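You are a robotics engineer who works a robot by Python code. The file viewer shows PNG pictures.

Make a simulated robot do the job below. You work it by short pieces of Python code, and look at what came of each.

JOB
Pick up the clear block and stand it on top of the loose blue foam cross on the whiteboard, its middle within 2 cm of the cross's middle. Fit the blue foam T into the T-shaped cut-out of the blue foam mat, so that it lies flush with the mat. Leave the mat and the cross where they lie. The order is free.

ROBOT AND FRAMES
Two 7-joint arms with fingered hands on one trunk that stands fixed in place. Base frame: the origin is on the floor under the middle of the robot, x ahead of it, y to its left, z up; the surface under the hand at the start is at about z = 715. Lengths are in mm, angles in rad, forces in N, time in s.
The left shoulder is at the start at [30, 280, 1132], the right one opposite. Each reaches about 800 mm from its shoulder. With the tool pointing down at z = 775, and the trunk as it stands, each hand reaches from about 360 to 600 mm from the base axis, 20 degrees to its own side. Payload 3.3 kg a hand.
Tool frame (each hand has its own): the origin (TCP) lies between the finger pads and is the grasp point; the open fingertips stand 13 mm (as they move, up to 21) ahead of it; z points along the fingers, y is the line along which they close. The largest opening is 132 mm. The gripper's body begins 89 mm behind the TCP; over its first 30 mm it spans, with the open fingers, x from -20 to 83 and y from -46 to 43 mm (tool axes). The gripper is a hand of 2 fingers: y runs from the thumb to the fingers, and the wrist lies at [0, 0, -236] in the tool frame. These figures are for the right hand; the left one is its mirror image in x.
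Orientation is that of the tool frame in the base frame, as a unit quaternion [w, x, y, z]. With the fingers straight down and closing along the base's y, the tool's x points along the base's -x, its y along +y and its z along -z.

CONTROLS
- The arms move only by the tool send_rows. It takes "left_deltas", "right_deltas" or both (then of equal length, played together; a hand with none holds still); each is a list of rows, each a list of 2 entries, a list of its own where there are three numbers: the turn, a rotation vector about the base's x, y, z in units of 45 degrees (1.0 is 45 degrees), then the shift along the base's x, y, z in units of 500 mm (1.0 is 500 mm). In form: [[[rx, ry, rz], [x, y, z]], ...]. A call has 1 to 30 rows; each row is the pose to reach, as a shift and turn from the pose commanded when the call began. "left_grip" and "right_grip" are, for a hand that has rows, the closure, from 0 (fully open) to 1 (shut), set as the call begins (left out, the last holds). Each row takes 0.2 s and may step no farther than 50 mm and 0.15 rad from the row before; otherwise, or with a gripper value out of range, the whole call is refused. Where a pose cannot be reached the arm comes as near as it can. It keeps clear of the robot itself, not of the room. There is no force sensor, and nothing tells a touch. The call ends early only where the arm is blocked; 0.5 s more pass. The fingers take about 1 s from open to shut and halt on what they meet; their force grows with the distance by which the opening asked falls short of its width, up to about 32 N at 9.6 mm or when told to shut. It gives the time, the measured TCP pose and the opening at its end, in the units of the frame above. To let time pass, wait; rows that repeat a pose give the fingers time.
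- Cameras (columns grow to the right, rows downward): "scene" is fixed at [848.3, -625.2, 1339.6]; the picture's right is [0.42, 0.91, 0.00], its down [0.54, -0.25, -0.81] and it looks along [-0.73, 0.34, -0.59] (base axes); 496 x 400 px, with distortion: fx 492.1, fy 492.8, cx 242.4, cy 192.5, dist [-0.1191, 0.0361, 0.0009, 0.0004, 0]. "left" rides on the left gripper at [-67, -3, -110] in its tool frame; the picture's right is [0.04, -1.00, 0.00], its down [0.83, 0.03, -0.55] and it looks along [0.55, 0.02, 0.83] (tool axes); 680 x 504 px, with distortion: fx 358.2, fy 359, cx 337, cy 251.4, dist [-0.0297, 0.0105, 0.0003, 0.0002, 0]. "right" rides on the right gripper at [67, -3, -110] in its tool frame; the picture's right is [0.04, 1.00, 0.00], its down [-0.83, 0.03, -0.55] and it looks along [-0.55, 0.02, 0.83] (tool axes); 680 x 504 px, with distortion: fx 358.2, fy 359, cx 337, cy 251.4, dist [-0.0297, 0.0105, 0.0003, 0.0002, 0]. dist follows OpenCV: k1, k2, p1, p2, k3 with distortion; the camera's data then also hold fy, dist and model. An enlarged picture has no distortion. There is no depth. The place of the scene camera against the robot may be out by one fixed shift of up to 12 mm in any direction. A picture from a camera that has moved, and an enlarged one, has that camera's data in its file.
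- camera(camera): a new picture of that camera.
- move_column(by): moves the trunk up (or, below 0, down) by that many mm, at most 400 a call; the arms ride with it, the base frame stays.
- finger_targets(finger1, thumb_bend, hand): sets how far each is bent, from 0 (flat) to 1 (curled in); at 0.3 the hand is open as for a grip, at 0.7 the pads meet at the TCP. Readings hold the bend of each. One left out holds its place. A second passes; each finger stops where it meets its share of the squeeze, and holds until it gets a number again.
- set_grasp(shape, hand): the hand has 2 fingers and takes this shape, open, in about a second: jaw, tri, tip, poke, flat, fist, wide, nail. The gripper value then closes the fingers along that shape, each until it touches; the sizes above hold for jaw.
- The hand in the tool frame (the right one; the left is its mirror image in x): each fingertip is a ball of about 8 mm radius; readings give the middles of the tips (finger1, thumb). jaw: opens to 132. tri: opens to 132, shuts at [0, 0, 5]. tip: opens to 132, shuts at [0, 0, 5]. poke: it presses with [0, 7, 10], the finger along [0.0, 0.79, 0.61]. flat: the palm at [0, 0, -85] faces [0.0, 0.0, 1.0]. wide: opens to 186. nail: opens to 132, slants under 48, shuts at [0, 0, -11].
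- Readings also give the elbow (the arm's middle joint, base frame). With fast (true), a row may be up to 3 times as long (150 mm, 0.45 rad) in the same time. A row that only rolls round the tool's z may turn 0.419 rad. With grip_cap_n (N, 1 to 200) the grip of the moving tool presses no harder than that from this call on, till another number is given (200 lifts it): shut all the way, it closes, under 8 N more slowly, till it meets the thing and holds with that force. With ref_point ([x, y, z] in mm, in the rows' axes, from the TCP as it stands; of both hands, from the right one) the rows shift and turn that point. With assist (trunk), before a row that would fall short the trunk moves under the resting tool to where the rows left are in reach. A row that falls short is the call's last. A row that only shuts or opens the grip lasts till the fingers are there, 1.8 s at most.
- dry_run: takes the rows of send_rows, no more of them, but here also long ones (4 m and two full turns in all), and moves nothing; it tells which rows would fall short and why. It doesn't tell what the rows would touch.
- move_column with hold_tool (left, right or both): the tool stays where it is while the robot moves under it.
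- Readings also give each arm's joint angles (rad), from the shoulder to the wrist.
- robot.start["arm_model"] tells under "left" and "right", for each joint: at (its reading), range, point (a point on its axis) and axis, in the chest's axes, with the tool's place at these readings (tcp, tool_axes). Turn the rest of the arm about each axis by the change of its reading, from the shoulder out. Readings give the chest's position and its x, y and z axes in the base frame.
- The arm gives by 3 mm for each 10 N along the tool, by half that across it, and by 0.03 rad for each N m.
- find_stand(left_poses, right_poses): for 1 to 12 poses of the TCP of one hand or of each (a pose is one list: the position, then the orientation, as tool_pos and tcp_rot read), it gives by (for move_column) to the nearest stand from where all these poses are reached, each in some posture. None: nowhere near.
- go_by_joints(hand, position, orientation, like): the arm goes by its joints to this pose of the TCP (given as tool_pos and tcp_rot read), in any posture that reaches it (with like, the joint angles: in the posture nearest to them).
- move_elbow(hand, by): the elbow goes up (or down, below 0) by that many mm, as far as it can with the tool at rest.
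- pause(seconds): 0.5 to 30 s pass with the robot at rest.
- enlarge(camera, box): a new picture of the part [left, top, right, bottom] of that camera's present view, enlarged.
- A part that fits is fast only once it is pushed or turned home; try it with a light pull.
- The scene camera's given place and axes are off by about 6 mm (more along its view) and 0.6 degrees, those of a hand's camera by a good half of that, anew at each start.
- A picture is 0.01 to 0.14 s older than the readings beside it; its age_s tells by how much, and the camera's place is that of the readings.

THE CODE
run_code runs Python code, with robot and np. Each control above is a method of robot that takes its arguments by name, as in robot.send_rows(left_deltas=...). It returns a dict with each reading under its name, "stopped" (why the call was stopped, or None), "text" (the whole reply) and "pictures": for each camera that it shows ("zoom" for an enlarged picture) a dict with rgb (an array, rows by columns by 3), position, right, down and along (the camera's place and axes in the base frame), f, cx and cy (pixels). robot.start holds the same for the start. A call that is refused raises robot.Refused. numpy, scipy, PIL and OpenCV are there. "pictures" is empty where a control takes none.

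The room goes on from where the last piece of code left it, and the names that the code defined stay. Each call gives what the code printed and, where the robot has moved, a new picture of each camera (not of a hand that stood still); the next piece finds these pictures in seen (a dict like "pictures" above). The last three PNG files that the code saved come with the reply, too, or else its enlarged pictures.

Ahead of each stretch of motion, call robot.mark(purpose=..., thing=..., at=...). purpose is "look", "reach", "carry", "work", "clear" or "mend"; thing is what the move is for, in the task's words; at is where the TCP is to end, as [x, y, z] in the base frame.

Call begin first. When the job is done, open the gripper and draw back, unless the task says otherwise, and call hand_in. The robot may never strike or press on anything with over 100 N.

Request:
begin()

```text
The code runs in /workdir/runs/start0.
time: 0.0
left_tool_pos: [281.6, -31.6, 951.6]
left_tcp_rot: [0.0, 0.0, 1.0, 0.0]
left_gripper_width: 132.0
left_shape: jaw
left_bend: [0.3, 0.3]
left_fingertips: [[-1.0, 74.9, 5.3], [-0.8, -74.7, 5.1]]
left_joint angles: [2.48, -0.286, -1.958, 1.707, -0.768, 0.721, -1.007]
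left_elbow: [216.1, 171.9, 1331.2]
right_tool_pos: [374.7, -398.8, 963.8]
right_tcp_rot: [0.0, -0.001, 1.0, 0.0]
right_gripper_width: 131.9
right_shape: jaw
right_bend: [0.3, 0.3]
right_fingertips: [[0.1, 74.0, 5.2], [-0.6, -74.7, 5.2]]
right_joint angles: [-0.466, 2.47, 0.426, 1.857, -1.042, 0.63, 0.892]
right_elbow: [167.0, -450.6, 1324.4]
trunk travel left (down, up): [-414.0, 347.0]
chest position: [14.5, -1.9, 1131.7]
chest axes: [[0.9988, 0.0001, -0.0496], [0.0, 1.0, 0.0021], [0.0496, -0.0021, 0.9988]]
at 0 s; pictures: scene, right, left
```

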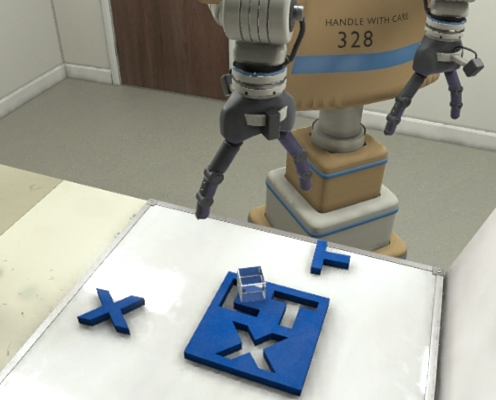

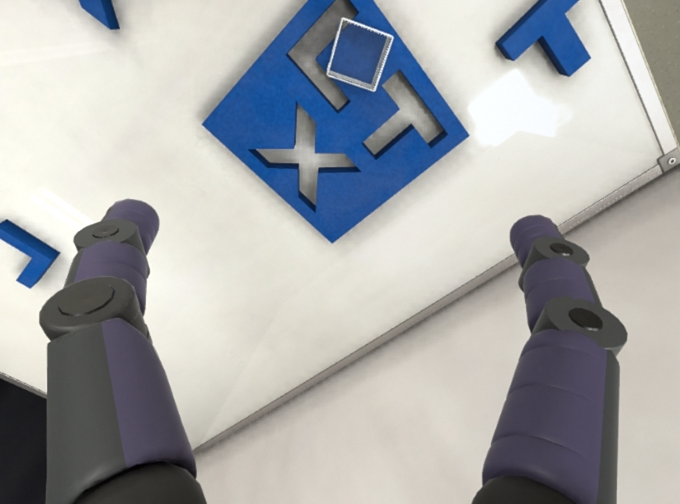

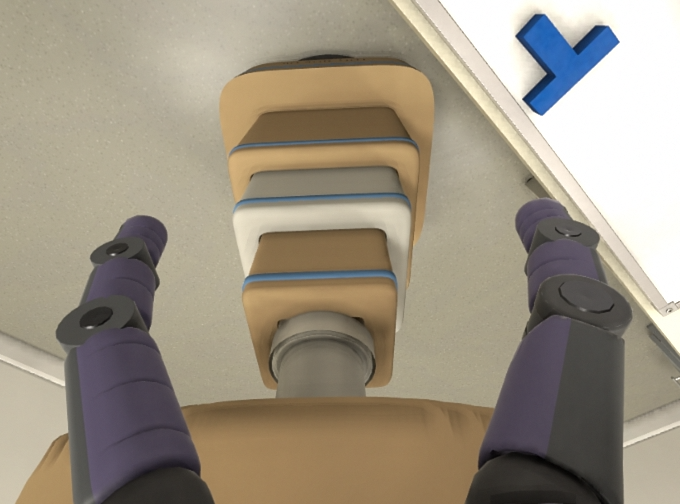

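```python
import numpy as np, cv2
from PIL import Image
S=robot.start
print({k:v for k,v in S.items() if k not in('pictures','text')})
for k,p in S['pictures'].items():
    print(k,{a:b for a,b in p.items() if a!='rgb'})
z1=robot.enlarge(camera='scene',box=[170,230,370,400])
z2=robot.enlarge(camera='right',box=[190,0,490,250])
print(z1['text']);print({a:b for a,b in z1['pictures']['zoom'].items() if a!='rgb'}, z1['pictures']['zoom']['rgb'].shape)
```

```text
{'stopped': None, 'time': 0.0, 'left_tool_pos': [281.6, -31.6, 951.6], 'left_tcp_rot': [0.0, 0.0, 1.0, 0.0], 'left_gripper_width': 132.0, 'left_shape': 'jaw', 'left_bend': [0.3, 0.3], 'left_fingertips': [[-1.0, 74.9, 5.3], [-0.8, -74.7, 5.1]], 'left_joint angles': [2.48, -0.286, -1.958, 1.707, -0.768, 0.721, -1.007], 'left_elbow': [216.1, 171.9, 1331.2], 'right_tool_pos': [374.7, -398.8, 963.8], 'right_tcp_rot': [0.0, -0.001, 1.0, 0.0], 'right_gripper_width': 131.9, 'right_shape': 'jaw', 'right_bend': [0.3, 0.3], 'right_fingertips': [[0.1, 74.0, 5.2], [-0.6, -74.7, 5.2]], 'right_joint angles': [-0.466, 2.47, 0.426, 1.857, -1.042, 0.63, 0.892], 'right_elbow': [167.0, -450.6, 1324.4], 'trunk travel left (down, up)': [-414.0, 347.0], 'chest position': [14.5, -1.9, 1131.7], 'chest axes': [[0.9988, 0.0001, -0.0496], [0.0, 1.0, 0.0021], [0.0496, -0.0021, 0.9988]], 'arm_model': {'left': {'at': [2.48046, -0.28588, -1.95861, 1.70728, -0.76812, 0.72152, -1.00723], 'range': [[-1.15192, 2.96706], [-0.40143, 2.56563], [-2.56563, 2.56563], [0.03491, 2.51327], [-1.46608, 1.46608], [-2.00713, 2.00713], [-3.00197, 3.00197]], 'point': [[16.3, 216.5, 0.4], [16.3, 282.6, 0.2], [67.6, 258.1, 66.6], [191.1, 175.7, 209.1], [219.6, -2.4, 122.8], [261.9, -27.5, 71.8], [264.7, -27.7, 16.9]], 'axis': [[-0.0001, -1.0, 0.0021], [-0.7913, 0.0013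, 0.6114], [-0.5866, 0.2804, -0.7598], [0.7978, 0.3617, -0.4824], [-0.6001, 0.3988, -0.6934], [0.5332, 0.8456, 0.0249], [-0.0513, 0.0029, 0.9987]], 'slides': [False, False, False, False, False, False, False], 'tcp': [274.0, -28.2, -164.2], 'tool_axes': [[-0.9987, -0.0006, -0.0513], [-0.0004, 1.0, -0.003], [0.0513, -0.0029, -0.9987]]}, 'right': {'at': [-0.46583, 2.46912, 0.42534, 1.85755, -1.04231, 0.62989, 0.89256], 'range': [[-1.15192, 2.96706], [-0.40143, 2.56563], [-2.56563, 2.56563], [0.03491, 2.51327], [-1.46608, 1.46608], [-2.00713, 2.00713], [-3.00197, 3.00197]], 'point': [[16.3, -211.8, 1.3], [16.3, -277.9, 1.4], [46.7, -332.2, 62.7], [144.2, -449.7, 200.6], [318.2, -368.0, 145.3], [353.6, -394.4, 90.0], [356.5, -394.5, 35.1]], 'axis': [[-0.0001, -1.0, 0.0021], [-0.8949, 0.001, 0.4462], [0.349, -0.6216, 0.7013], [-0.116, 0.714, 0.6905], [0.5977, -0.505, 0.6226], [0.6266, 0.7788, 0.0301], [0.0519, -0.0032, -0.9986]], 'slides': [False, False, False, False, False, False, False], 'tcp': [365.9, -395.1, -146.0], 'tool_axes': [[-0.9986, -0.0001, -0.0519], [0.0, 1.0, -0.0032], [0.0519, -0.0032, -0.9986]]}}}
scene {'position': array([ 848.3, -625.2, 1339.6]), 'right': array([0.4178, 0.9086, 0.    ]), 'down': array([ 0.5377, -0.2472, -0.8061]), 'along': array([-0.7324,  0.3367, -0.5918]), 'f': 492.1, 'cx': 242.4, 'cy': 192.5, 'fy': 492.8, 'dist': array([-0.1191,  0.0361,  0.0009,  0.0004,  0.    ]), 'model': 'radial', 'age_s': 0.09}
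right {'position': array([ 306.9, -401.7, 1075.9]), 'right': array([-4.160e-02,  9.992e-01,  5.000e-04]), 'down': array([0.8324, 0.0344, 0.553 ]), 'along': array([ 0.5525,  0.0234, -0.8332]), 'f': 358.2, 'cx': 337.0, 'cy': 251.4, 'fy': 359.0, 'dist': array([-0.0297,  0.0105,  0.0003,  0.0002,  0.    ]), 'model': 'radial', 'age_s': 0.032}
left {'position': array([ 349.8,  -35.4, 1062.4]), 'right': array([-4.010e-02, -9.992e-01, -9.000e-04]), 'down': array([-0.8313,  0.0329,  0.5548]), 'along': array([-0.5543,  0.023 , -0.832 ]), 'f': 358.2, 'cx': 337.0, 'cy': 251.4, 'fy': 359.0, 'dist': array([-0.0297,  0.0105,  0.0003,  0.0002,  0.    ]), 'model': 'radial', 'age_s': 0.023}
2.25 times; it has an f, cx and cy of its own
{'position': array([ 848.3, -625.2, 1339.6]), 'right': array([0.4178, 0.9086, 0.    ]), 'down': array([ 0.5377, -0.2472, -0.8061]), 'along': array([-0.7324,  0.3367, -0.5918]), 'f': 1105.8, 'cx': 183.8, 'cy': -84.4, 'age_s': 0.09} (394, 496, 3)
at 0 s; pictures: 002_zoom.png, 003_zoom.png
```

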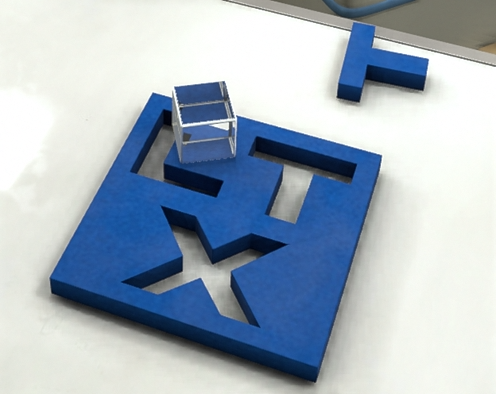

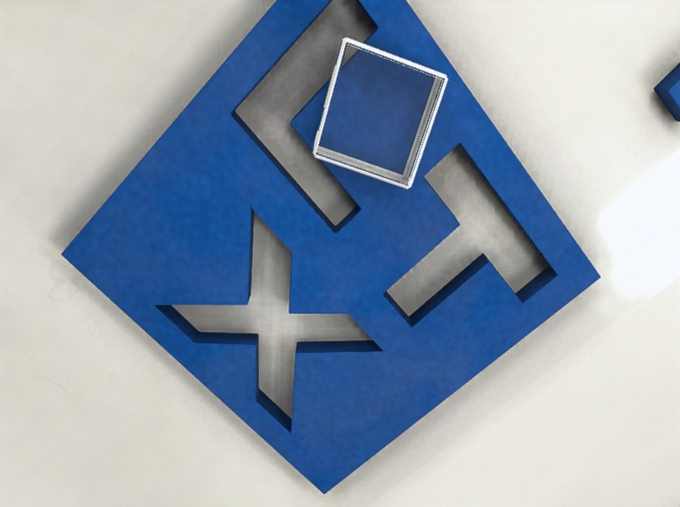

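```python
def ray(p,u,v):
    if 'dist' in p and p['dist'] is not None:
        K=np.array([[p['f'],0,p['cx']],[0,p.get('fy',p['f']),p['cy']],[0,0,1]])
        x,y=cv2.undistortPoints(np.array([[[u,v]]],float),K,np.array(p['dist']))[0,0]
    else:
        x=(u-p['cx'])/p['f'];y=(v-p['cy'])/p.get('fy',p['f'])
    d=x*np.array(p['right'])+y*np.array(p['down'])+np.array(p['along'])
    return np.array(p['position'],float),d/np.linalg.norm(d)
def onz(p,u,v,z):
    o,d=ray(p,u,v);return o+d*(z-o[2])/d[2]
def proj(p,X):
    X=np.array(X,float)-p['position']
    x=X@p['right']/(X@p['along']);y=X@p['down']/(X@p['along'])
    if 'dist' in p:
        k1,k2,p1,p2,k3=p['dist'];r=x*x+y*y;s=1+k1*r+k2*r*r+k3*r**3
        x,y=x*s+2*p1*x*y+p2*(r+2*x*x),y*s+p1*(r+2*y*y)+2*p2*x*y
    return np.array([p['f']*x+p['cx'],p.get('fy',p['f'])*y+p['cy']])
def tri(*obs):
    A=np.zeros((3,3));b=np.zeros(3);R=[]
    for p,u,v in obs:
        o,d=ray(p,u,v);M=np.eye(3)-np.outer(d,d);A+=M;b+=M@o;R.append((o,M))
    X=np.linalg.solve(A,b)
    return X,[round(float(np.linalg.norm(M@(X-o))),1) for o,M in R]
def zoom(cam,box,name=None):
    p=robot.enlarge(camera=cam,box=box)['pictures']['zoom']
    if name: Image.fromarray(p['rgb']).save(name)
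    return p
np.set_printoptions(precision=1,suppress=True)
zTr=zoom('right',[480,0,600,90],'a.png')
zTl=zoom('left',[495,5,645,120],'b.png')
zTs=zoom('scene',[290,225,370,290],'c.png')
```

```text
at 0 s; pictures: a.png, b.png, c.png
```

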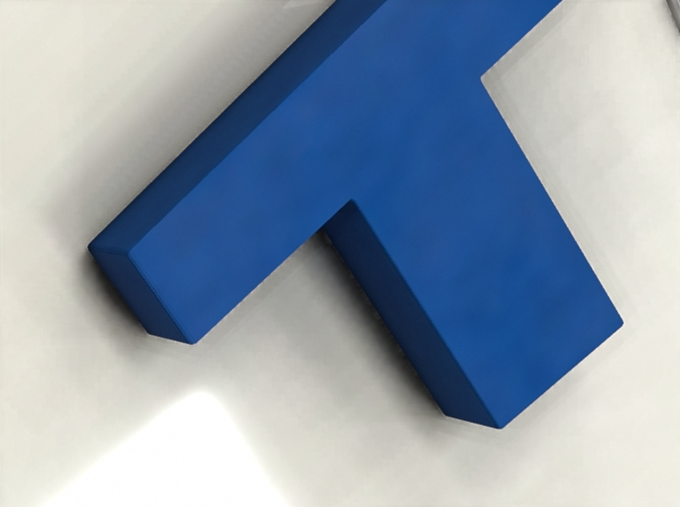

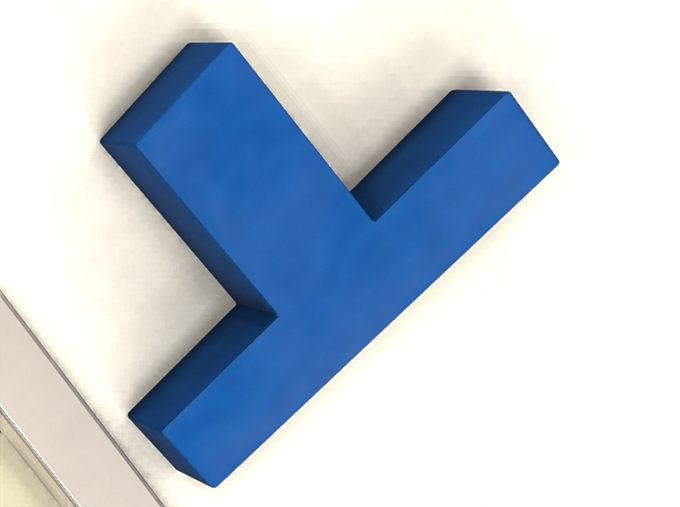

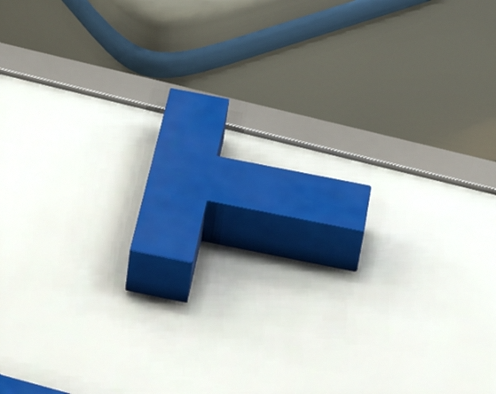

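```python
zHr=zoom('right',[340,55,480,165],'a.png')
zHs=zoom('scene',[225,255,335,340],'b.png')
zXs=zoom('scene',[65,275,160,350],'c.png')
```

```text
at 0 s; pictures: a.png, b.png, c.png
```

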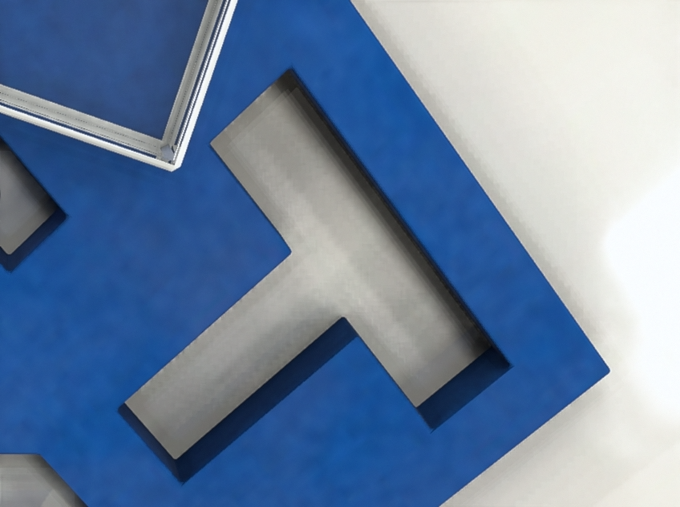

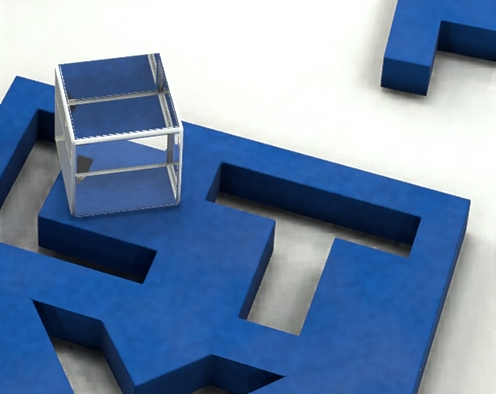

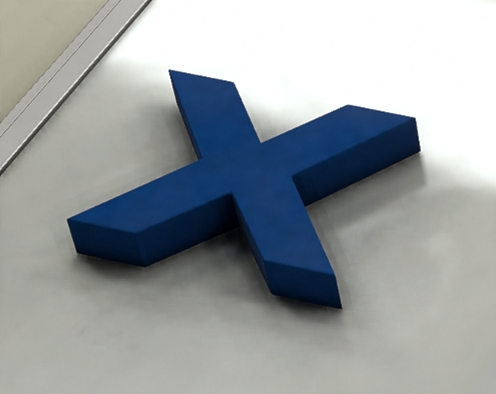

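```python
Tl=[(559,162),(511,92),(374,221),(233,43),(137,146),(277,316),(163,431),(215,488)]
Tr=[(130,252),(193,344),(353,199),(500,429),(624,322),(481,79),None,None]
Ts=[(130,250),(192,259),(207,202),(364,230),(371,185),(219,156),(228,98),(170,89)]
for a,b,c in zip(Tl,Tr,Ts):
    o=[(zTl,*a),(zTs,*c)]+([(zTr,*b)] if b else [])
    print(tri(*o), tri((zTl,*a),(zTr,*b)) if b else '')
print('bottom', tri((zTl,455,90),(zTr,148,334),(zTs,187,302)), tri((zTl,188,43),(zTr,446,415),(zTs,357,270)))
Hr=[(293,67),(210,144),(289,252),(118,409),(183,484),(358,336),(432,431),(513,366)]
Hs=[(220,162),(205,200),(275,220),(239,318),(301,335),(335,238),(409,257),(421,216)]
for a,b in zip(Hr,Hs): print(tri((zHr,*a),(zHs,*b)))
print(tri((zHr,610,371),(zHs,470,200)))
```

```text
(array([ 326.2, -259.9,  724.8]), [7.1, 10.0, 5.4]) (array([ 322.2, -262.2,  732.9]), [1.6, 1.6])
(array([ 338. , -246.1,  725.5]), [7.1, 9.9, 5.2]) (array([ 333.8, -248.8,  733.3]), [1.5, 1.5])
(array([ 317.9, -228.2,  724.8]), [7.4, 10.4, 5.7]) (array([ 313.9, -230.9,  733.3]), [1.6, 1.6])
(array([ 348.1, -192.9,  724.8]), [7.7, 10.2, 5.4]) (array([ 343.5, -196.2,  733.5]), [1.3, 1.3])
(array([ 332.4, -179.6,  724.6]), [7.6, 10.4, 5.7]) (array([ 328.1, -183.1,  733.4]), [1.5, 1.5])
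(array([ 302.1, -214.5,  725. ]), [7.5, 10.8, 5.7]) (array([ 298.3, -217.6,  733.2]), [1.5, 1.5])
(array([ 285.4, -198.8,  726.8]), [8.4, 8.4]) 
(array([ 273.7, -212.5,  726.7]), [8.5, 8.5]) 
bottom (array([ 338.2, -246.4,  708.1]), [7.4, 5.2, 10.1]) (array([ 348.1, -192.7,  707.8]), [7.6, 5.4, 10.1])
(array([ 346.9, -338.6,  709.5]), [3.3, 3.3])
(array([ 361.9, -353.4,  710.6]), [3.8, 3.8])
(array([ 382.1, -334.4,  711.1]), [3.6, 3.6])
(array([ 416.8, -368.3,  712.5]), [3.7, 3.7])
(array([ 433.1, -352.2,  713.2]), [3.5, 3.5])
(array([ 398.7, -317.5,  710.6]), [2.8, 2.8])
(array([ 418.6, -297.8,  711.6]), [2.5, 2.5])
(array([ 403.4, -282.7,  710.9]), [2.1, 2.1])
(array([ 403.8, -260.8,  709.8]), [1.7, 1.7])
at 0 s; pictures: none, as the robot has not moved
```

```python
from scipy.optimize import least_squares
for zz in (730,733):
    print('z',zz)
    TL=np.array([onz(zTl,*a,zz) for a in Tl]);print(TL[:,:2].tolist().__len__(),np.round(TL[:,:2],1).tolist())
    print(' sides',np.linalg.norm(np.roll(TL,-1,0)-TL,axis=1))
    TR=np.array([onz(zTr,*a,zz) for a in Tr if a]);print(np.round(TR[:,:2],1).tolist())
    print(' sides',np.linalg.norm(np.roll(TR,-1,0)-TR,axis=1))
    TS=np.array([onz(zTs,*a,zz) for a in Ts if a]);print(np.round(TS[:,:2],1).tolist())
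    print(' sides',np.linalg.norm(np.roll(TS,-1,0)-TS,axis=1))
    HR=np.array([onz(zHr,*a,zz) for a in Hr]);print(np.round(HR[:,:2],1).tolist())
    print(' sides',np.linalg.norm(np.roll(HR,-1,0)-HR,axis=1))
    HS=np.array([onz(zHs,*a,zz) for a in Hs]);print(np.round(HS[:,:2],1).tolist())
    print(' sides',np.linalg.norm(np.roll(HS,-1,0)-HS,axis=1))
zBr=zoom('right',[310,5,410,100],'a.png')
zBs=zoom('scene',[222,258,282,310],'b.png')
zXr=zoom('right',[50,0,170,60],'c.png')
```

```text
z 730
8 [[323.6, -264.3], [335.1, -251.0], [315.1, -233.0], [344.7, -198.0], [329.3, -184.7], [299.3, -219.5], [278.7, -202.7], [266.9, -216.4]]
 sides [17.6 27.  45.8 20.3 45.9 26.6 18.1 74.2]
[[320.6, -260.8], [332.6, -247.2], [312.4, -229.1], [342.5, -194.0], [326.8, -180.7], [296.7, -215.7]]
 sides [18.2 27.1 46.3 20.5 46.2 51.1]
[[341.9, -261.1], [352.6, -246.7], [334.3, -230.1], [363.5, -194.6], [348.5, -181.8], [318.9, -216.1], [297.9, -199.5], [286.9, -213.5]]
 sides [17.9 24.7 45.9 19.7 45.4 26.8 17.9 72.8]
[[343.6, -345.1], [357.7, -359.4], [377.1, -341.2], [410.2, -373.3], [426.0, -357.7], [393.0, -324.6], [412.1, -305.4], [397.8, -291.0]]
 sides [20.1 26.6 46.1 22.2 46.8 27.1 20.4 76.5]
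[[363.7, -344.6], [377.7, -358.1], [396.5, -339.5], [429.6, -371.8], [444.8, -356.0], [412.8, -324.1], [431.2, -304.7], [416.9, -290.8]]
 sides [19.4 26.5 46.2 21.9 45.2 26.8 19.9 75.7]
z 733
8 [[323.8, -262.2], [335.3, -249.1], [315.4, -231.2], [344.8, -196.6], [329.5, -183.4], [299.7, -217.8], [279.3, -201.2], [267.7, -214.8]]
 sides [17.4 26.7 45.4 20.2 45.5 26.4 17.9 73.5]
[[320.5, -262.1], [332.4, -248.5], [312.3, -230.6], [342.2, -195.8], [326.6, -182.6], [296.8, -217.3]]
 sides [18.  26.9 45.9 20.4 45.8 50.6]
[[344.4, -262.9], [355.0, -248.6], [336.8, -232.0], [365.9, -196.7], [351.0, -183.9], [321.5, -218.1], [300.6, -201.6], [289.7, -215.6]]
 sides [17.8 24.6 45.7 19.6 45.1 26.7 17.8 72.4]
[[343.3, -345.6], [357.3, -359.8], [376.5, -341.7], [409.3, -373.5], [425.0, -358.1], [392.2, -325.2], [411.2, -306.3], [397.0, -291.9]]
 sides [19.9 26.3 45.7 22.  46.4 26.8 20.2 75.8]
[[366.1, -346.0], [380.0, -359.4], [398.8, -340.9], [431.7, -373.1], [446.8, -357.3], [414.9, -325.6], [433.2, -306.2], [419.0, -292.5]]
 sides [19.3 26.3 46.  21.8 45.  26.6 19.8 75.3]
at 0 s; pictures: a.png, b.png, c.png
```

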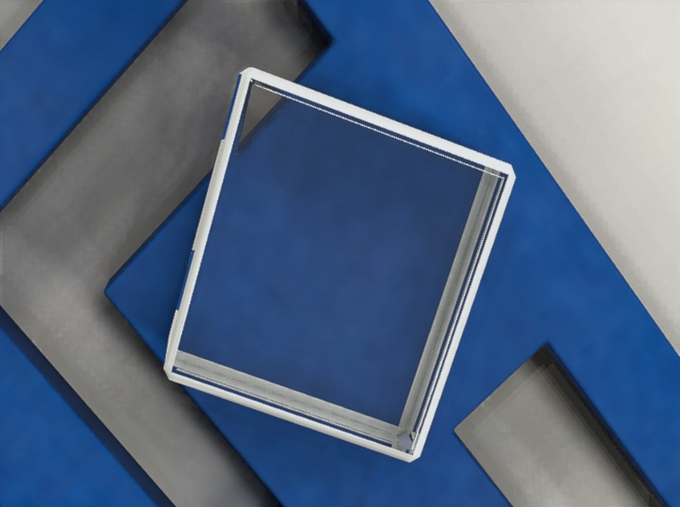

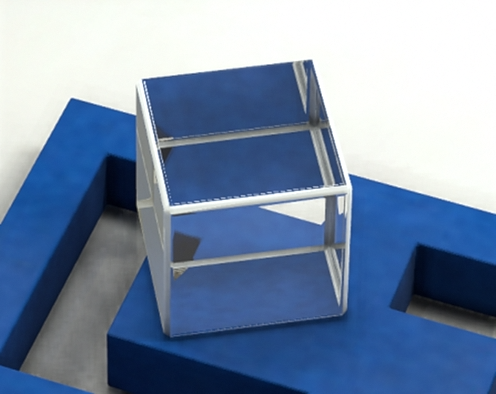

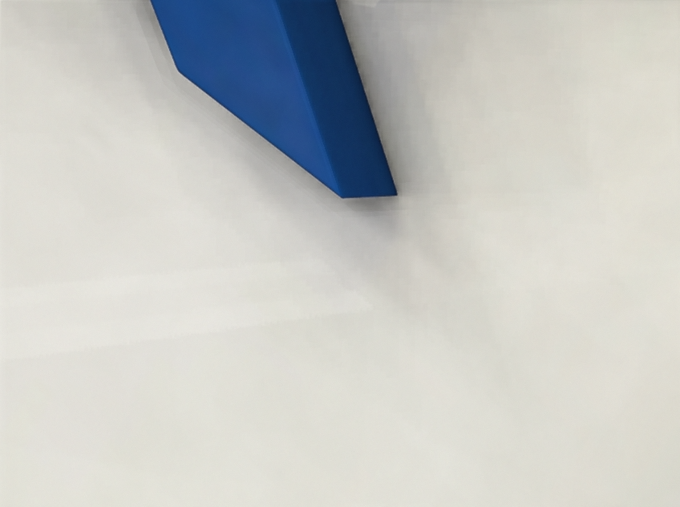

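```python
from scipy.spatial.transform import Rotation as Rot
def adj(p,x):
    q=dict(p);R=Rot.from_rotvec(x[3:]).as_matrix()
    q['position']=p['position']+x[:3]
    for k in('right','down','along'):q[k]=R@p[k]
    return q
zz=733
TR=np.array([onz(zTr,*a,zz) for a in Tr if a]);HR=np.array([onz(zHr,*a,zz) for a in Hr])
P0=S['pictures']
xc=onz(zXr,343,198,zz);xc2=onz(zXr,178,70,zz);print(xc,xc2)
def res(x):
    r=[]
    for X,a in zip(TR,Ts): r+=list((proj(adj(zTs,x),X)-a)/5.3)
    for X,a in zip(HR,Hs): r+=list((proj(adj(zHs,x),X)-a)/4.5)
    r+=list((proj(adj(zXs,x),xc)-(335,275))/5.2)+list((proj(adj(zXs,x),xc2)-(273,263))/5.2)
    return np.r_[np.array(r)/0.4,x[:3]/10,x[3:]/0.01]
f=least_squares(res,np.zeros(6),x_scale=[1,1,1,.001,.001,.001]);sx=f.x;print(sx[:3],sx[3:]*1000,f.fun)
Xp=[(168,69),(233,82),(261,143),(348,105),(415,117),(292,176),(335,275),(273,263),(232,193),(136,233),(67,220),(202,159)]
XP=np.array([onz(adj(zXs,sx),*a,zz) for a in Xp]);print(XP, XP.mean(0),XP[[2,5,8,11]].mean(0))
# block
Br=[(243,67),(517,168),(415,463),(163,377)]
Bs=[(137,79),(313,59),(352,191),(166,212)]
for a,b in zip(Br,Bs): print(tri((zBr,*a),(adj(zBs,sx),*b)))
print([onz(adj(zBs,sx),*a,zz) for a in [(166,338),(346,315)]])
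print('T bottom',tri((zTl,455,90),(zTr,148,334)), tri((zTl,188,43),(zTr,446,415)))
```

```text
[ 323. -588.  733.] [ 308.3 -606.8  733. ]
[-10.4   0.4   7.9] [-3.   5.   7.3] [ 0.6 -0.2  0.1  1.5  0.5 -0.6 -0.5  0.3 -0.5 -0.1 -0.4 -0.1  1.6 -0.2
  0.5 -0.1 -0.5  0.3 -0.2 -0.9 -0.9 -0.2  0.2 -0.7 -0.4  0.1  0.4  0.2
  2.1  1.  -2.5 -0.4 -1.   0.   0.8 -0.3  0.5  0.7]
[[ 214.5 -619.9  733. ]
 [ 229.4 -601.2  733. ]
 [ 259.7 -598.4  733. ]
 [ 255.3 -568.8  733. ]
 [ 269.6 -550.   733. ]
 [ 277.5 -592.3  733. ]
 [ 321.7 -589.1  733. ]
 [ 309.2 -605.4  733. ]
 [ 276.4 -611.3  733. ]
 [ 279.9 -642.   733. ]
 [ 265.7 -660.8  733. ]
 [ 258.4 -617.2  733. ]] [ 268.1 -604.7  733. ] [ 268.  -604.8  733. ]
(array([ 307.7, -398.1,  773.2]), [0.2, 0.2])
(array([ 317.7, -359.8,  772.6]), [0.2, 0.2])
(array([ 356.2, -369.9,  772.5]), [0.1, 0.1])
(array([ 346. , -408.1,  773.2]), [0.0, 0.0])
[array([ 344.9, -407.9,  733. ]), array([ 355.3, -369.7,  733. ])]
T bottom (array([ 333.9, -249. ,  716.3]), [1.4, 1.4]) (array([ 343.5, -195.9,  716.7]), [1.4, 1.4])
at 0 s; pictures: none, as the robot has not moved
```

```python
R0=Rot.from_quat([0,1,0,0])  # xyzw : 180 about y
def Ry(psi): return Rot.from_euler('z',psi,degrees=True)*R0
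def q2R(q): return Rot.from_quat([q[1],q[2],q[3],q[0]])
cmd={'p':np.array(S['right_tool_pos'],float),'R':q2R(S['right_tcp_rot'])}
def row(p,R):
    return [[float(v) for v in (R*cmd['R'].inv()).as_rotvec()/(np.pi/4)],[float(v) for v in (np.array(p)-cmd['p'])/500]]
plan=[([332,-384,815],-14.7),([332,-384,760],-14.7),([332,-384,800],-14.7),([268,-605,800],-14.7),([268,-605,760],-14.7),([268,-605,830],-14.7),([315,-215,800],49.5),([315,-215,735],49.5),([315,-215,770],49.5),([392,-341,770],-44.6),([392,-341,735],-44.6)]
d=robot.dry_run(right_deltas=[row(p,Ry(a)) for p,a in plan]);print(d['text'])
zF=zoom('scene',[180,60,330,230],'a.png')
```

```text
right hand would fall short: row 7, 8, 9, 10, 11 (row 7: joint 1, 2 at its end (1 is at the shoulder); short by 31.0 mm and 0.087 rad; another posture of the arm reaches the last pose; with assist the robot looks for a place from which the rows are in reach)
right fingertips at the last pose, as now bent (base frame): [[443.0, -288.0, 732.0], [339.0, -393.0, 732.0]]
at 0 s; pictures: scene, a.png
```

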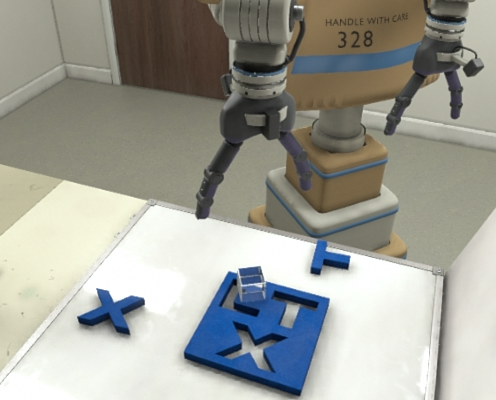

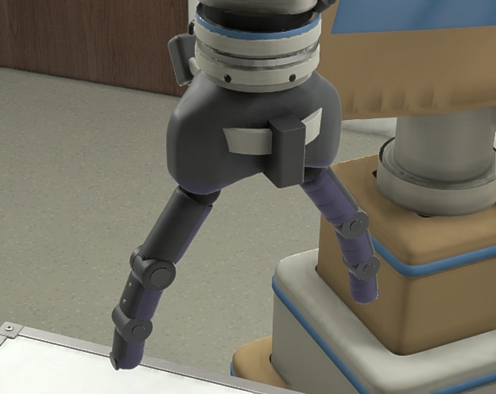

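```python
M=S['arm_model']['right']
def fk(q,chest=None,axes=None,M=M):
    chest=np.array(S['chest position'] if chest is None else chest,float);A=np.array(S['chest axes'] if axes is None else axes).T
    R=np.eye(3);t=np.zeros(3);pts=[]
    for i in range(7):
        a=np.array(M['axis'][i]);a/=np.linalg.norm(a);p=np.array(M['point'][i])
        pts.append(chest+A@(R@p+t))
        Ri=Rot.from_rotvec(a*(q[i]-M['at'][i])).as_matrix()
        t=t+R@(p-Ri@p);R=R@Ri
    return chest+A@(R@np.array(M['tcp'])+t), A@R@np.array(M['tool_axes']).T, pts
np.set_printoptions(precision=2,suppress=True)
print(fk(M['at']))
def test(plan):
    d=robot.dry_run(right_deltas=[row(p,Ry(a)) for p,a in plan]);print(d['text'].split('\n')[0])
test([([315,-215,800],49.5),([315,-215,735],49.5)])
test([([332,-384,760],-14.7),([315,-215,800],49.5),([315,-215,735],49.5)])
test([([332,-384,760],-14.7),([268,-605,760],-14.7),([380,-380,820],10),([315,-215,800],49.5),([315,-215,735],49.5)])
test([([332,-384,760],-14.7),([315,-215,800],-40.5),([315,-215,735],-40.5)])
test([([332,-384,760],-14.7),([392,-341,735],-44.6)])
q=lambda a:[float(v) for v in Ry(a).as_quat()[[3,0,1,2]]]
print(robot.find_stand(right_poses=[[*p,*q(a)] for p,a in plan])['text'])
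```

```text
(array([ 372.72, -396.66,  966.9 ]), array([[-1., -0.,  0.],
       [-0.,  1., -0.],
       [-0., -0., -1.]]), [array([  30.84, -213.7 , 1131.75]), array([  30.85, -279.8 , 1131.71]), array([  64.25, -334.23, 1191.31]), array([ 168.48, -452.01, 1323.96]), array([ 339.53, -370.17, 1260.27]), array([ 372.14, -396.45, 1203.23]), array([ 372.31, -396.44, 1148.25])])
right hand would fall short: row 1, 2 (row 1: joint 1, 2 at its end (1 is at the shoulder); short by 39.0 mm and 0.122 rad; another posture of the arm reaches the last pose; with assist the robot looks for a place from which the rows are in reach)
right hand would fall short: row 2, 3 (row 2: joint 1, 2 at its end (1 is at the shoulder); short by 44.0 mm and 0.279 rad; another posture of the arm reaches the last pose; with assist the robot looks for a place from which the rows are in reach)
right hand would fall short: row 4, 5 (row 4: joint 1, 2 at its end (1 is at the shoulder); short by 38.0 mm and 0.14 rad; another posture of the arm reaches the last pose; with assist the robot looks for a place from which the rows are in reach)
right hand would fall short: row 2, 3 (row 2: joint 1, 2 at its end (1 is at the shoulder); short by 43.0 mm and 0.105 rad; another posture of the arm reaches the last pose; with assist the robot looks for a place from which the rows are in reach)
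right hand would fall short: row 2 (row 2: joint 1, 2 at its end (1 is at the shoulder); short by 11.0 mm and 0.07 rad; another posture of the arm reaches the last pose; with assist the robot looks for a place from which the rows are in reach)
by: 0.0
at 0 s; pictures: scene
```

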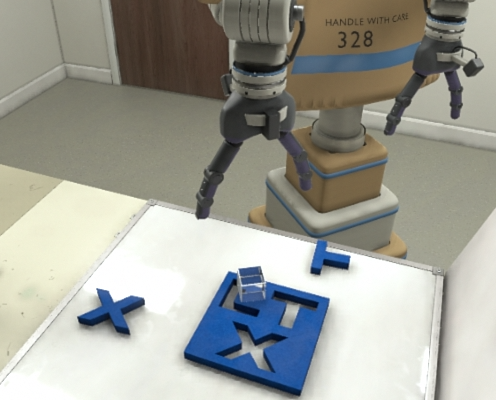

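```python
lo=np.array([r[0] for r in M['range']]);hi=np.array([r[1] for r in M['range']])
rng=np.random.default_rng(0)
def ik(p,R,q0,w=0.0,chest=None,qref=None):
    qref=q0 if qref is None else qref
    def r(qq):
        P,RR,_=fk(qq,chest)
        return np.r_[(P-p)/10,Rot.from_matrix(RR@R.as_matrix().T).as_rotvec()*20,w*(qq-qref)]
    f=least_squares(r,np.clip(q0,lo+1e-3,hi-1e-3),bounds=(lo,hi),max_nfev=60)
    return f.x,np.linalg.norm(f.fun[:6])
for p,a in [([332,-384,760],-14.7),([268,-605,760],-14.7),([315,-215,735],49.5),([392,-341,735],-44.6)]:
    print(p,a);sol=[]
    for i in range(30):
        x,e=ik(np.array(p,float),Ry(a),rng.uniform(lo,hi))
        if e<0.02: sol.append(x)
    sol.sort(key=lambda x:x[0])
    for x in sol: print('  ',x,'margin %.2f'%min((x-lo).min(),(hi-x).min()),'elbow',fk(x)[2][3].round())
```

```text
[332, -384, 760] -14.7
   [-1.15  2.22  0.69  1.98 -0.96 -0.01  1.21] margin 0.00 elbow [ 216. -500. 1181.]
   [-1.14  2.23  0.68  1.98 -0.95 -0.    1.21] margin 0.01 elbow [ 217. -500. 1183.]
   [-1.06  2.31  0.51  1.99 -0.81  0.03  1.25] margin 0.10 elbow [ 226. -486. 1203.]
   [-0.97  2.45  0.28  2.   -0.59  0.06  1.32] margin 0.12 elbow [ 240. -459. 1229.]
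   [-0.94  2.57  0.14  2.01 -0.43  0.08  1.37] margin 0.00 elbow [ 252. -435. 1244.]
   [ 1.36  1.07 -1.5   1.92 -1.46 -0.17  1.09] margin 0.00 elbow [ 191. -522. 1092.]
   [ 1.36  1.07 -1.5   1.92 -1.46 -0.17  1.09] margin 0.00 elbow [ 191. -522. 1092.]
   [ 1.37  1.07 -1.52  1.92 -1.46 -0.17  1.09] margin 0.01 elbow [ 191. -522. 1093.]
   [ 1.59 -0.4   1.83  1.94  1.33 -0.12  1.87] margin 0.01 elbow [ 310. -193. 1117.]
   [ 1.64 -0.38  1.9   1.95  1.26 -0.09  1.85] margin 0.02 elbow [ 311. -196. 1129.]
   [ 1.72 -0.35  2.02  1.96  1.15 -0.06  1.83] margin 0.05 elbow [ 313. -203. 1149.]
   [ 1.74  1.03 -2.04  1.95 -1.21 -0.08  1.15] margin 0.26 elbow [ 202. -517. 1139.]
   [ 1.99 -0.15  2.45  2.    0.7   0.05  1.7 ] margin 0.12 elbow [ 309. -253. 1218.]
   [ 2.04 -0.09  2.54  2.01  0.58  0.06  1.67] margin 0.03 elbow [ 306. -270. 1230.]
[268, -605, 760] -14.7
   [-0.98  2.47 -0.71  1.62  0.34  0.37  1.06] margin 0.09 elbow [ 227. -475. 1226.]
   [-0.9   2.4  -0.62  1.63  0.17  0.39  0.97] margin 0.16 elbow [ 210. -488. 1232.]
   [-0.61  1.86  0.    1.56 -0.89  0.23  0.42] margin 0.54 elbow [ 104. -559. 1179.]
   [ 0.59  1.46 -0.69  1.43 -1.41 -0.07  0.17] margin 0.06 elbow [  75. -567. 1101.]
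   [ 0.65  1.47 -0.77  1.43 -1.4  -0.06  0.18] margin 0.07 elbow [  75. -567. 1103.]
   [ 1.03  1.49 -1.21  1.45 -1.34 -0.01  0.2 ] margin 0.13 elbow [  77. -568. 1113.]
   [ 1.13  1.5  -1.32  1.45 -1.33 -0.01  0.21] margin 0.14 elbow [  77. -568. 1115.]
   [ 1.16  1.5  -1.36  1.45 -1.32 -0.    0.21] margin 0.14 elbow [  77. -568. 1116.]
   [ 1.53  0.37  1.77  1.43  1.39 -0.06  1.6 ] margin 0.07 elbow [ 291. -410. 1103.]
   [1.71 0.41 1.97 1.5  1.15 0.11 1.48] margin 0.32 elbow [ 287. -420. 1145.]
   [1.73 0.42 1.98 1.51 1.12 0.13 1.46] margin 0.35 elbow [ 286. -421. 1148.]
   [ 1.76  1.49 -2.03  1.47 -1.26  0.04  0.24] margin 0.21 elbow [  80. -568. 1126.]
   [1.8  0.44 2.06 1.53 1.01 0.18 1.41] margin 0.46 elbow [ 281. -428. 1165.]
   [1.88 0.48 2.14 1.56 0.88 0.24 1.34] margin 0.42 elbow [ 274. -436. 1181.]
   [2.01 0.55 2.27 1.6  0.65 0.31 1.22] margin 0.29 elbow [ 256. -451. 1205.]
   [2.08 0.6  2.35 1.61 0.51 0.34 1.15] margin 0.22 elbow [ 244. -461. 1216.]
[315, -215, 735] 49.5
   [ 1.38  0.56 -1.65  2.   -1.46 -0.27  0.57] margin 0.00 elbow [ 285. -410. 1067.]
   [ 1.38  0.56 -1.65  2.   -1.46 -0.27  0.57] margin 0.00 elbow [ 285. -410. 1067.]
   [ 1.38  0.56 -1.65  2.   -1.46 -0.27  0.57] margin 0.00 elbow [ 285. -410. 1068.]
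   [ 1.38  0.56 -1.65  2.   -1.46 -0.27  0.57] margin 0.00 elbow [ 285. -410. 1068.]
   [ 1.38  0.56 -1.65  2.   -1.46 -0.27  0.57] margin 0.00 elbow [ 285. -410. 1068.]
   [ 1.39  0.56 -1.67  2.   -1.45 -0.27  0.57] margin 0.01 elbow [ 286. -409. 1070.]
   [ 1.41  0.55 -1.7   2.   -1.43 -0.26  0.57] margin 0.04 elbow [ 287. -409. 1075.]
   [ 1.5   0.54 -1.82  2.01 -1.33 -0.23  0.59] margin 0.14 elbow [ 292. -406. 1093.]
   [ 1.5   0.54 -1.82  2.01 -1.33 -0.23  0.59] margin 0.14 elbow [ 292. -406. 1093.]
   [ 1.57  0.52 -1.93  2.02 -1.24 -0.2   0.61] margin 0.23 elbow [ 296. -401. 1110.]
   [ 1.61  0.51 -1.98  2.03 -1.19 -0.19  0.62] margin 0.27 elbow [ 298. -398. 1118.]
[392, -341, 735] -44.6
   [ 1.31  0.81 -1.46  1.59 -1.46 -0.21  1.54] margin 0.00 elbow [ 243. -470. 1068.]
   [ 1.34  0.81 -1.51  1.59 -1.43 -0.19  1.55] margin 0.03 elbow [ 245. -471. 1073.]
   [ 1.7  -0.4   2.13  1.68  1.04  0.03  2.66] margin 0.00 elbow [ 309. -188. 1141.]
   [ 1.71 -0.4   2.13  1.68  1.04  0.03  2.66] margin 0.00 elbow [ 309. -188. 1141.]
   [ 1.71 -0.4   2.13  1.68  1.04  0.03  2.66] margin 0.00 elbow [ 309. -188. 1141.]
   [ 1.71 -0.4   2.13  1.68  1.04  0.03  2.66] margin 0.00 elbow [ 309. -189. 1142.]
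   [ 1.71 -0.4   2.14  1.68  1.04  0.03  2.66] margin 0.00 elbow [ 309. -189. 1142.]
   [ 1.71 -0.4   2.14  1.68  1.03  0.03  2.66] margin 0.00 elbow [ 309. -189. 1142.]
   [ 1.85 -0.3   2.39  1.72  0.8   0.12  2.55] margin 0.10 elbow [ 312. -213. 1176.]
at 0 s; pictures: none, as the robot has not moved
```

```python
def simj(qa,qb,n=11):
    for s in np.linspace(0,1,n):
        P,RR,pts=fk(qa+(qb-qa)*s)
        print('  %.1f'%s,P.round(),'z',RR[:,2].round(2),'elbow',pts[3].round())
qa=np.array(M['at'])
qb,e=ik(np.array([332,-384,830.]),Ry(-14.7),np.array([1.74,1.03,-2.04,1.95,-1.21,-0.08,1.15]),w=0.001);print(qb,e)
simj(qa,qb)
qa,e=ik(np.array([268,-605,850.]),Ry(-14.7),np.array([-0.7,2.1,-0.3,1.6,-0.4,0.35,0.8]),w=0.001);print(qa,e)
qb,e=ik(np.array([315,-215,820.]),Ry(49.5),np.array([1.8,.51,-2.1,2.03,-1.1,-.1,.62]),w=0.001);print(qb,e)
simj(qa,qb)
```

```text
[ 1.85  1.08 -1.87  2.04 -1.44  0.06  1.2 ] 5.249381523775857e-06
  0.0 [ 373. -397.  967.] z [ 0. -0. -1.] elbow [ 168. -452. 1324.]
  0.1 [ 350. -471.  980.] z [ 0.08 -0.01 -1.  ] elbow [ 114. -487. 1320.]
  0.2 [ 317. -517.  969.] z [ 0.13  0.02 -0.99] elbow [  67. -517. 1299.]
  0.3 [ 288. -534.  939.] z [ 0.15  0.08 -0.99] elbow [  34. -541. 1263.]
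  0.4 [ 272. -523.  899.] z [ 0.15  0.17 -0.97] elbow [  19. -559. 1220.]
  0.5 [ 270. -492.  862.] z [ 0.13  0.26 -0.96] elbow [  24. -569. 1177.]
  0.6 [ 276. -451.  834.] z [ 0.09  0.32 -0.94] elbow [  45. -572. 1142.]
  0.7 [ 287. -411.  817.] z [ 0.04  0.34 -0.94] elbow [  79. -568. 1120.]
  0.8 [ 299. -382.  811.] z [-0.01  0.29 -0.96] elbow [ 119. -558. 1116.]
  0.9 [ 314. -372.  815.] z [-0.03  0.18 -0.98] elbow [ 158. -543. 1130.]
  1.0 [ 332. -384.  830.] z [-0. -0. -1.] elbow [ 190. -524. 1161.]
[-0.29  2.18 -0.43  1.7  -0.69  0.48  0.58] 1.6542174747017585e-05
[ 1.86  0.53 -1.93  2.18 -1.26  0.04  0.75] 9.653888556481281e-06
  0.0 [ 268. -605.  850.] z [-0. -0. -1.] elbow [ 108. -525. 1272.]
  0.1 [ 238. -584.  818.] z [ 0.03  0.12 -0.99] elbow [  68. -549. 1240.]
  0.2 [ 227. -535.  781.] z [ 0.05  0.25 -0.97] elbow [  46. -565. 1197.]
  0.3 [ 233. -467.  753.] z [ 0.05  0.39 -0.92] elbow [  44. -571. 1149.]
  0.4 [ 247. -391.  740.] z [ 0.02  0.5  -0.86] elbow [  63. -569. 1106.]
  0.5 [ 261. -316.  742.] z [-0.04  0.57 -0.82] elbow [  97. -559. 1075.]
  0.6 [ 270. -254.  755.] z [-0.11  0.58 -0.81] elbow [ 143. -540. 1060.]
  0.7 [ 274. -210.  770.] z [-0.17  0.52 -0.84] elbow [ 192. -515. 1066.]
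  0.8 [ 278. -189.  784.] z [-0.19  0.39 -0.9 ] elbow [ 238. -483. 1091.]
  0.9 [ 290. -192.  799.] z [-0.13  0.21 -0.97] elbow [ 272. -446. 1133.]
  1.0 [ 315. -215.  820.] z [ 0. -0. -1.] elbow [ 290. -405. 1186.]
at 0 s; pictures: none, as the robot has not moved
```

```python
qb,e=ik(np.array([332,-384,835.]),Ry(-14.7),np.array([1.9,1.03,-2.04,1.95,-1.21,-0.08,1.15]),w=0.001);print(qb,e)
robot.mark(purpose='reach',thing='clear block',at=[332,-384,760])
r=robot.go_by_joints(hand='right',position=[332,-384,835],orientation=q(-14.7),like=[float(v) for v in qb])
print(r['text'])
cmd={'p':np.array([332,-384,835.]),'R':Ry(-14.7)}
```

```text
[ 2.04  1.04 -2.11  2.06 -1.32  0.1   1.23] 7.886062887092446e-06
time: 2.6
left_tool_pos: [281.3, -32.4, 952.5]
left_tcp_rot: [0.0, 0.0, 1.0, 0.0]
left_gripper_width: 132.0
left_shape: jaw
left_bend: [0.3, 0.3]
left_fingertips: [[-1.0, 74.9, 5.3], [-0.8, -74.7, 5.1]]
left_joint angles: [2.485, -0.283, -1.957, 1.707, -0.77, 0.728, -1.011]
left_elbow: [214.9, 174.0, 1329.9]
right_tool_pos: [302.2, -444.4, 843.7]
right_tcp_rot: [0.028, 0.318, 0.926, 0.202]
right_gripper_width: 131.9
right_shape: jaw
right_bend: [0.3, 0.3]
right_fingertips: [[0.1, 74.0, 5.2], [-0.6, -74.7, 5.2]]
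right_joint angles: [0.595, 1.674, -0.637, 1.984, -1.141, 0.314, 1.077]
right_elbow: [41.2, -571.7, 1149.7]
trunk travel left (down, up): [-410.0, 350.0]
chest position: [12.4, -3.7, 1130.3]
chest axes: [[0.9988, 0.0003, -0.0496], [-0.0001, 1.0, 0.0028], [0.0496, -0.0028, 0.9988]]
stopped (left hand): the arm was blocked (arm near the robot's body); the commanded pose is now the measured one
at 3 s; pictures: scene, right
```

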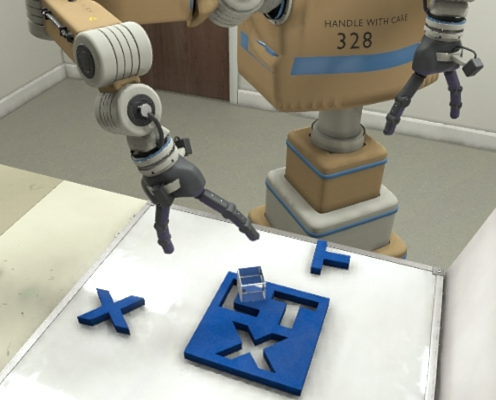

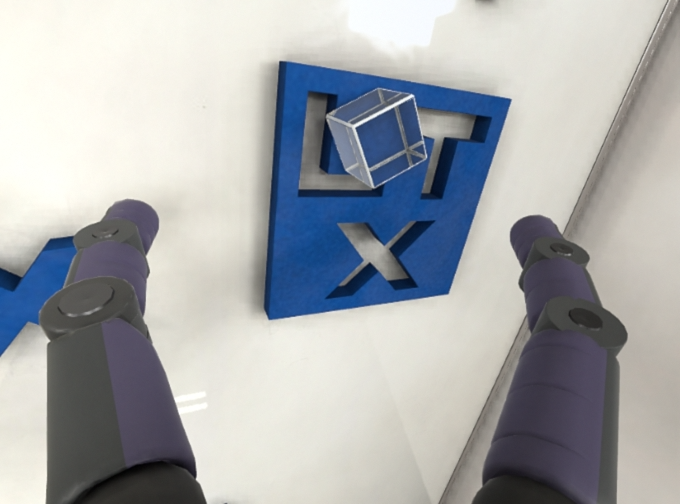

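```python
def sync(r):
    cmd['p']=np.array(r['right_tool_pos'],float);cmd['R']=q2R(r['right_tcp_rot'])
sync(r);r1=r;pic1=seen['right']
print(r['stopped'])
test([([332,-384,815],-14.7),([332,-384,760],-14.7)])
test(plan)
test([([315,-215,820],49.5)])
test([([392,-341,800],-44.6)])
print(robot.dry_run(left_deltas=[[[0,0,0],[0,0,0]]])['text'])
print(robot.dry_run(left_deltas=[[[0,0,0],[0,0.1,0]],[[0,0,0],[0,0.3,0]]])['text'])
ML=S['arm_model']['left']
print(np.array(fk(r['left_joint angles'],r['chest position'],r['chest axes'],ML)[2]))
qa=np.array(r['right_joint angles']);simj(qa,qb,6)
```

```text
stopped (left hand): the arm was blocked (arm near the robot's body); the commanded pose is now the measured one
every row is in reach
right hand would fall short: row 7, 8, 9, 10, 11 (row 7: joint 1, 2 at its end (1 is at the shoulder); short by 28.0 mm and 0.087 rad; another posture of the arm reaches the last pose; with assist the robot looks for a place from which the rows are in reach)
every row is in reach
every row is in reach
every row is in reach
left fingertips at the last pose, as now bent (base frame): [[281.0, 43.0, 948.0], [281.0, -106.0, 948.0]]
every row is in reach
left fingertips at the last pose, as now bent (base frame): [[281.0, 193.0, 948.0], [281.0, 44.0, 948.0]]
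[[  28.68  212.8  1130.5 ]
 [  28.66  278.9  1130.48]
 [  82.95  254.48 1194.49]
 [ 212.88  172.24 1331.26]
 [ 237.6    -5.89 1243.86]
 [ 277.63  -30.87 1191.01]
 [ 277.68  -30.85 1136.03]]
  0.0 [ 303. -441.  850.] z [ 0.18  0.35 -0.92] elbow [  43. -571. 1155.]
  0.2 [ 304. -400.  827.] z [ 0.13  0.41 -0.9 ] elbow [  64. -570. 1125.]
  0.4 [ 307. -362.  815.] z [ 0.06  0.42 -0.9 ] elbow [  98. -564. 1110.]
  0.6 [ 312. -341.  811.] z [ 0.    0.36 -0.93] elbow [ 136. -552. 1117.]
  0.8 [ 319. -347.  816.] z [-0.02  0.21 -0.98] elbow [ 170. -537. 1143.]
  1.0 [ 332. -384.  835.] z [-0. -0. -1.] elbow [ 190. -519. 1187.]
at 3 s; pictures: scene
```

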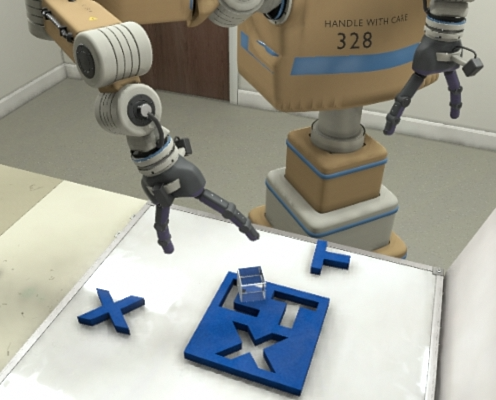

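```python
def test(plan):
    d=robot.dry_run(right_deltas=[row(p,Ry(a)) for p,a in plan]);print(d['text'].split('\n')[0][:130])
B=[([332,-384,815],-14.7),([332,-384,760],-14.7),([332,-384,800],-14.7)]
T_=[([315,-215,800],49.5),([315,-215,735],49.5),([315,-215,760],49.5),([392,-341,760],-44.6),([392,-341,735],-44.6)]
def X(a,z=830): return [([268,-605,800],a),([268,-605,760],a),([268,-605,z],a)]
test(B+T_)
for a in(-60,-14.7,30,60): print(a,end=' ');test(B+X(a)+T_)
print('via T first');test(T_[:1]+B+X(-14.7)+T_)
test(T_[:1]+B+T_)
test(T_[:1]+B+X(-14.7,800)+[([330,-500,800],0)]+T_)
```

```text
every row is in reach
-60 right hand would fall short: row 7, 8, 9, 10, 11 (row 7: joint 1, 2 at its end (1 is at the shoulder); short by 31.0 mm and 0.14 r
-14.7 right hand would fall short: row 7, 8, 9, 10, 11 (row 7: joint 1, 2 at its end (1 is at the shoulder); short by 28.0 mm and 0.087 
30 right hand would fall short: row 7, 8, 9, 10, 11 (row 7: joint 1, 2 at its end (1 is at the shoulder); short by 32.0 mm and 0.017 
60 right hand would fall short: row 7, 8, 9, 10, 11 (row 7: joint 1, 2 at its end (1 is at the shoulder); short by 30.0 mm and 0.017 
via T first
right hand would fall short: row 7, 8 (row 7: joint 3, 5 at its end (1 is at the shoulder); short by 17.0 mm and 0.0 rad; another 
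every row is in reach
every row is in reach
at 3 s; pictures: scene
```

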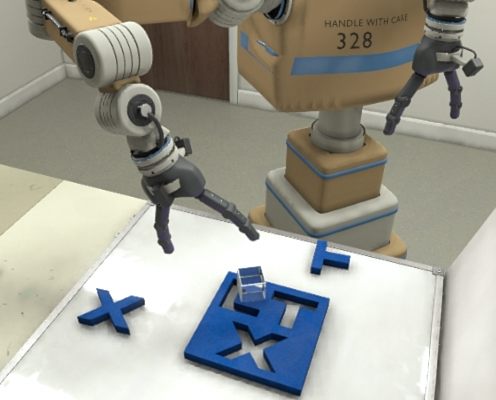

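```python
T2=[([315,-215,790],49.5),([315,-215,735],49.5),([315,-215,760],49.5),([392,-341,760],-44.6),([392,-341,735],-44.6)]
B=[([332,-384,815],-14.7),([332,-384,760],-14.7),([332,-384,785],-14.7)]
for pre in ([],T_[:1]):
  print('pre',pre)
  for a in(-14.7,20):
    base=pre+B+[([268,-605,785],a),([268,-605,760],a)]
    for out in ([([268,-605,803],a),([330,-500,803],0)],[([280,-605,790],a),([310,-590,810],a),([340,-480,810],10)],[([268,-605,805],a)]):
        print(a,end=' ');test(base+out+T2)
```

```text
pre []
-14.7 every row is in reach
-14.7 every row is in reach
-14.7 every row is in reach
20 every row is in reach
20 every row is in reach
20 every row is in reach
pre [([315, -215, 800], 49.5)]
-14.7 every row is in reach
-14.7 every row is in reach
-14.7 every row is in reach
20 every row is in reach
20 every row is in reach
20 every row is in reach
at 3 s; pictures: scene
```

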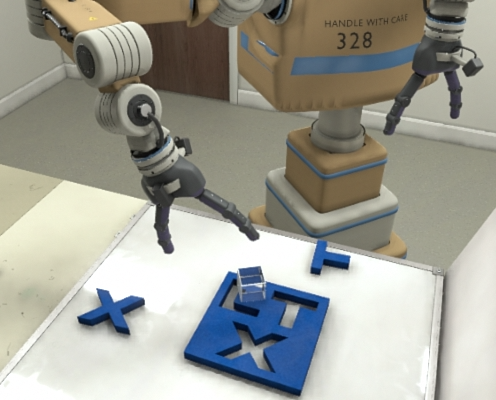

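```python
from scipy.interpolate import PchipInterpolator
def path(wps,n=None,vmax=40,wmax=0.12):
    """smooth path through waypoints [(p,R)], eased at both ends"""
    P=np.array([cmd['p']]+[np.array(w[0],float) for w in wps])
    Rs=[cmd['R']]+[w[1] if isinstance(w[1],Rot) else Ry(w[1]) for w in wps]
    V=np.array([(R*cmd['R'].inv()).as_rotvec() for R in Rs])
    d=np.maximum(np.linalg.norm(np.diff(P,axis=0),axis=1)/vmax,np.linalg.norm(np.diff(V,axis=0),axis=1)/wmax)+1e-6
    s=np.r_[0,np.cumsum(d)];f=PchipInterpolator(s,np.c_[P,V])
    N=n or max(2,int(np.ceil(s[-1]*1.25)))
    while True:
        t=np.arange(1,N+1)/N;a=0.25
        u=np.where(t<a,t*t/(2*a),np.where(t>1-a,1-a-(1-t)**2/(2*a),t-a/2))/(1-a)
        Y=np.vstack([f(0),f(u*s[-1])]);D=np.diff(Y,axis=0)
        if np.linalg.norm(D[:,:3],axis=1).max()<49 and np.linalg.norm(D[:,3:],axis=1).max()<0.147:break
        N+=1
    return [(y[:3],Rot.from_rotvec(y[3:])*cmd['R']) for y in Y[1:]]
def show(r):
    R=q2R(r['right_tcp_rot']);e=(R*cmd['R'].inv()).as_rotvec()
    print('stopped',r['stopped'],'| pos',r['right_tool_pos'],'cmd',cmd['p'],'rot err deg',np.degrees(e),'| w',r['right_gripper_width'],'tips',r['right_fingertips'],'\n q',r['right_joint angles'],'t',r['time'])
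def go(poses,**kw):
    global last
    r=robot.send_rows(right_deltas=[row(p,R) for p,R in poses],**kw)
    if r['stopped']: print(r['text']);sync(r)
    else: cmd['p']=np.array(poses[-1][0],float);cmd['R']=poses[-1][1]
    show(r);last=r;return r
def dry(poses):
    print(len(poses),robot.dry_run(right_deltas=[row(p,R) for p,R in poses])['text'].split('\n')[0][:200])
pp=path([([332,-384,810],-14.7)]);dry(pp)
robot.mark(purpose='reach',thing='clear block',at=[332,-384,760])
r=go(pp,right_grip=0.42)
```

```text
6 every row is in reach
stopped None | pos [333.0, -383.1, 812.6] cmd [ 332. -384.  810.] rot err deg [-0.1   0.13  0.11] | w 77.5 tips [[-1.1, 45.7, 5.2], [-0.4, -47.1, 4.9]] 
 q [1.772, 1.073, -1.808, 2.035, -1.449, 0.016, 1.208] t 5.1
at 5 s; pictures: scene, right
```

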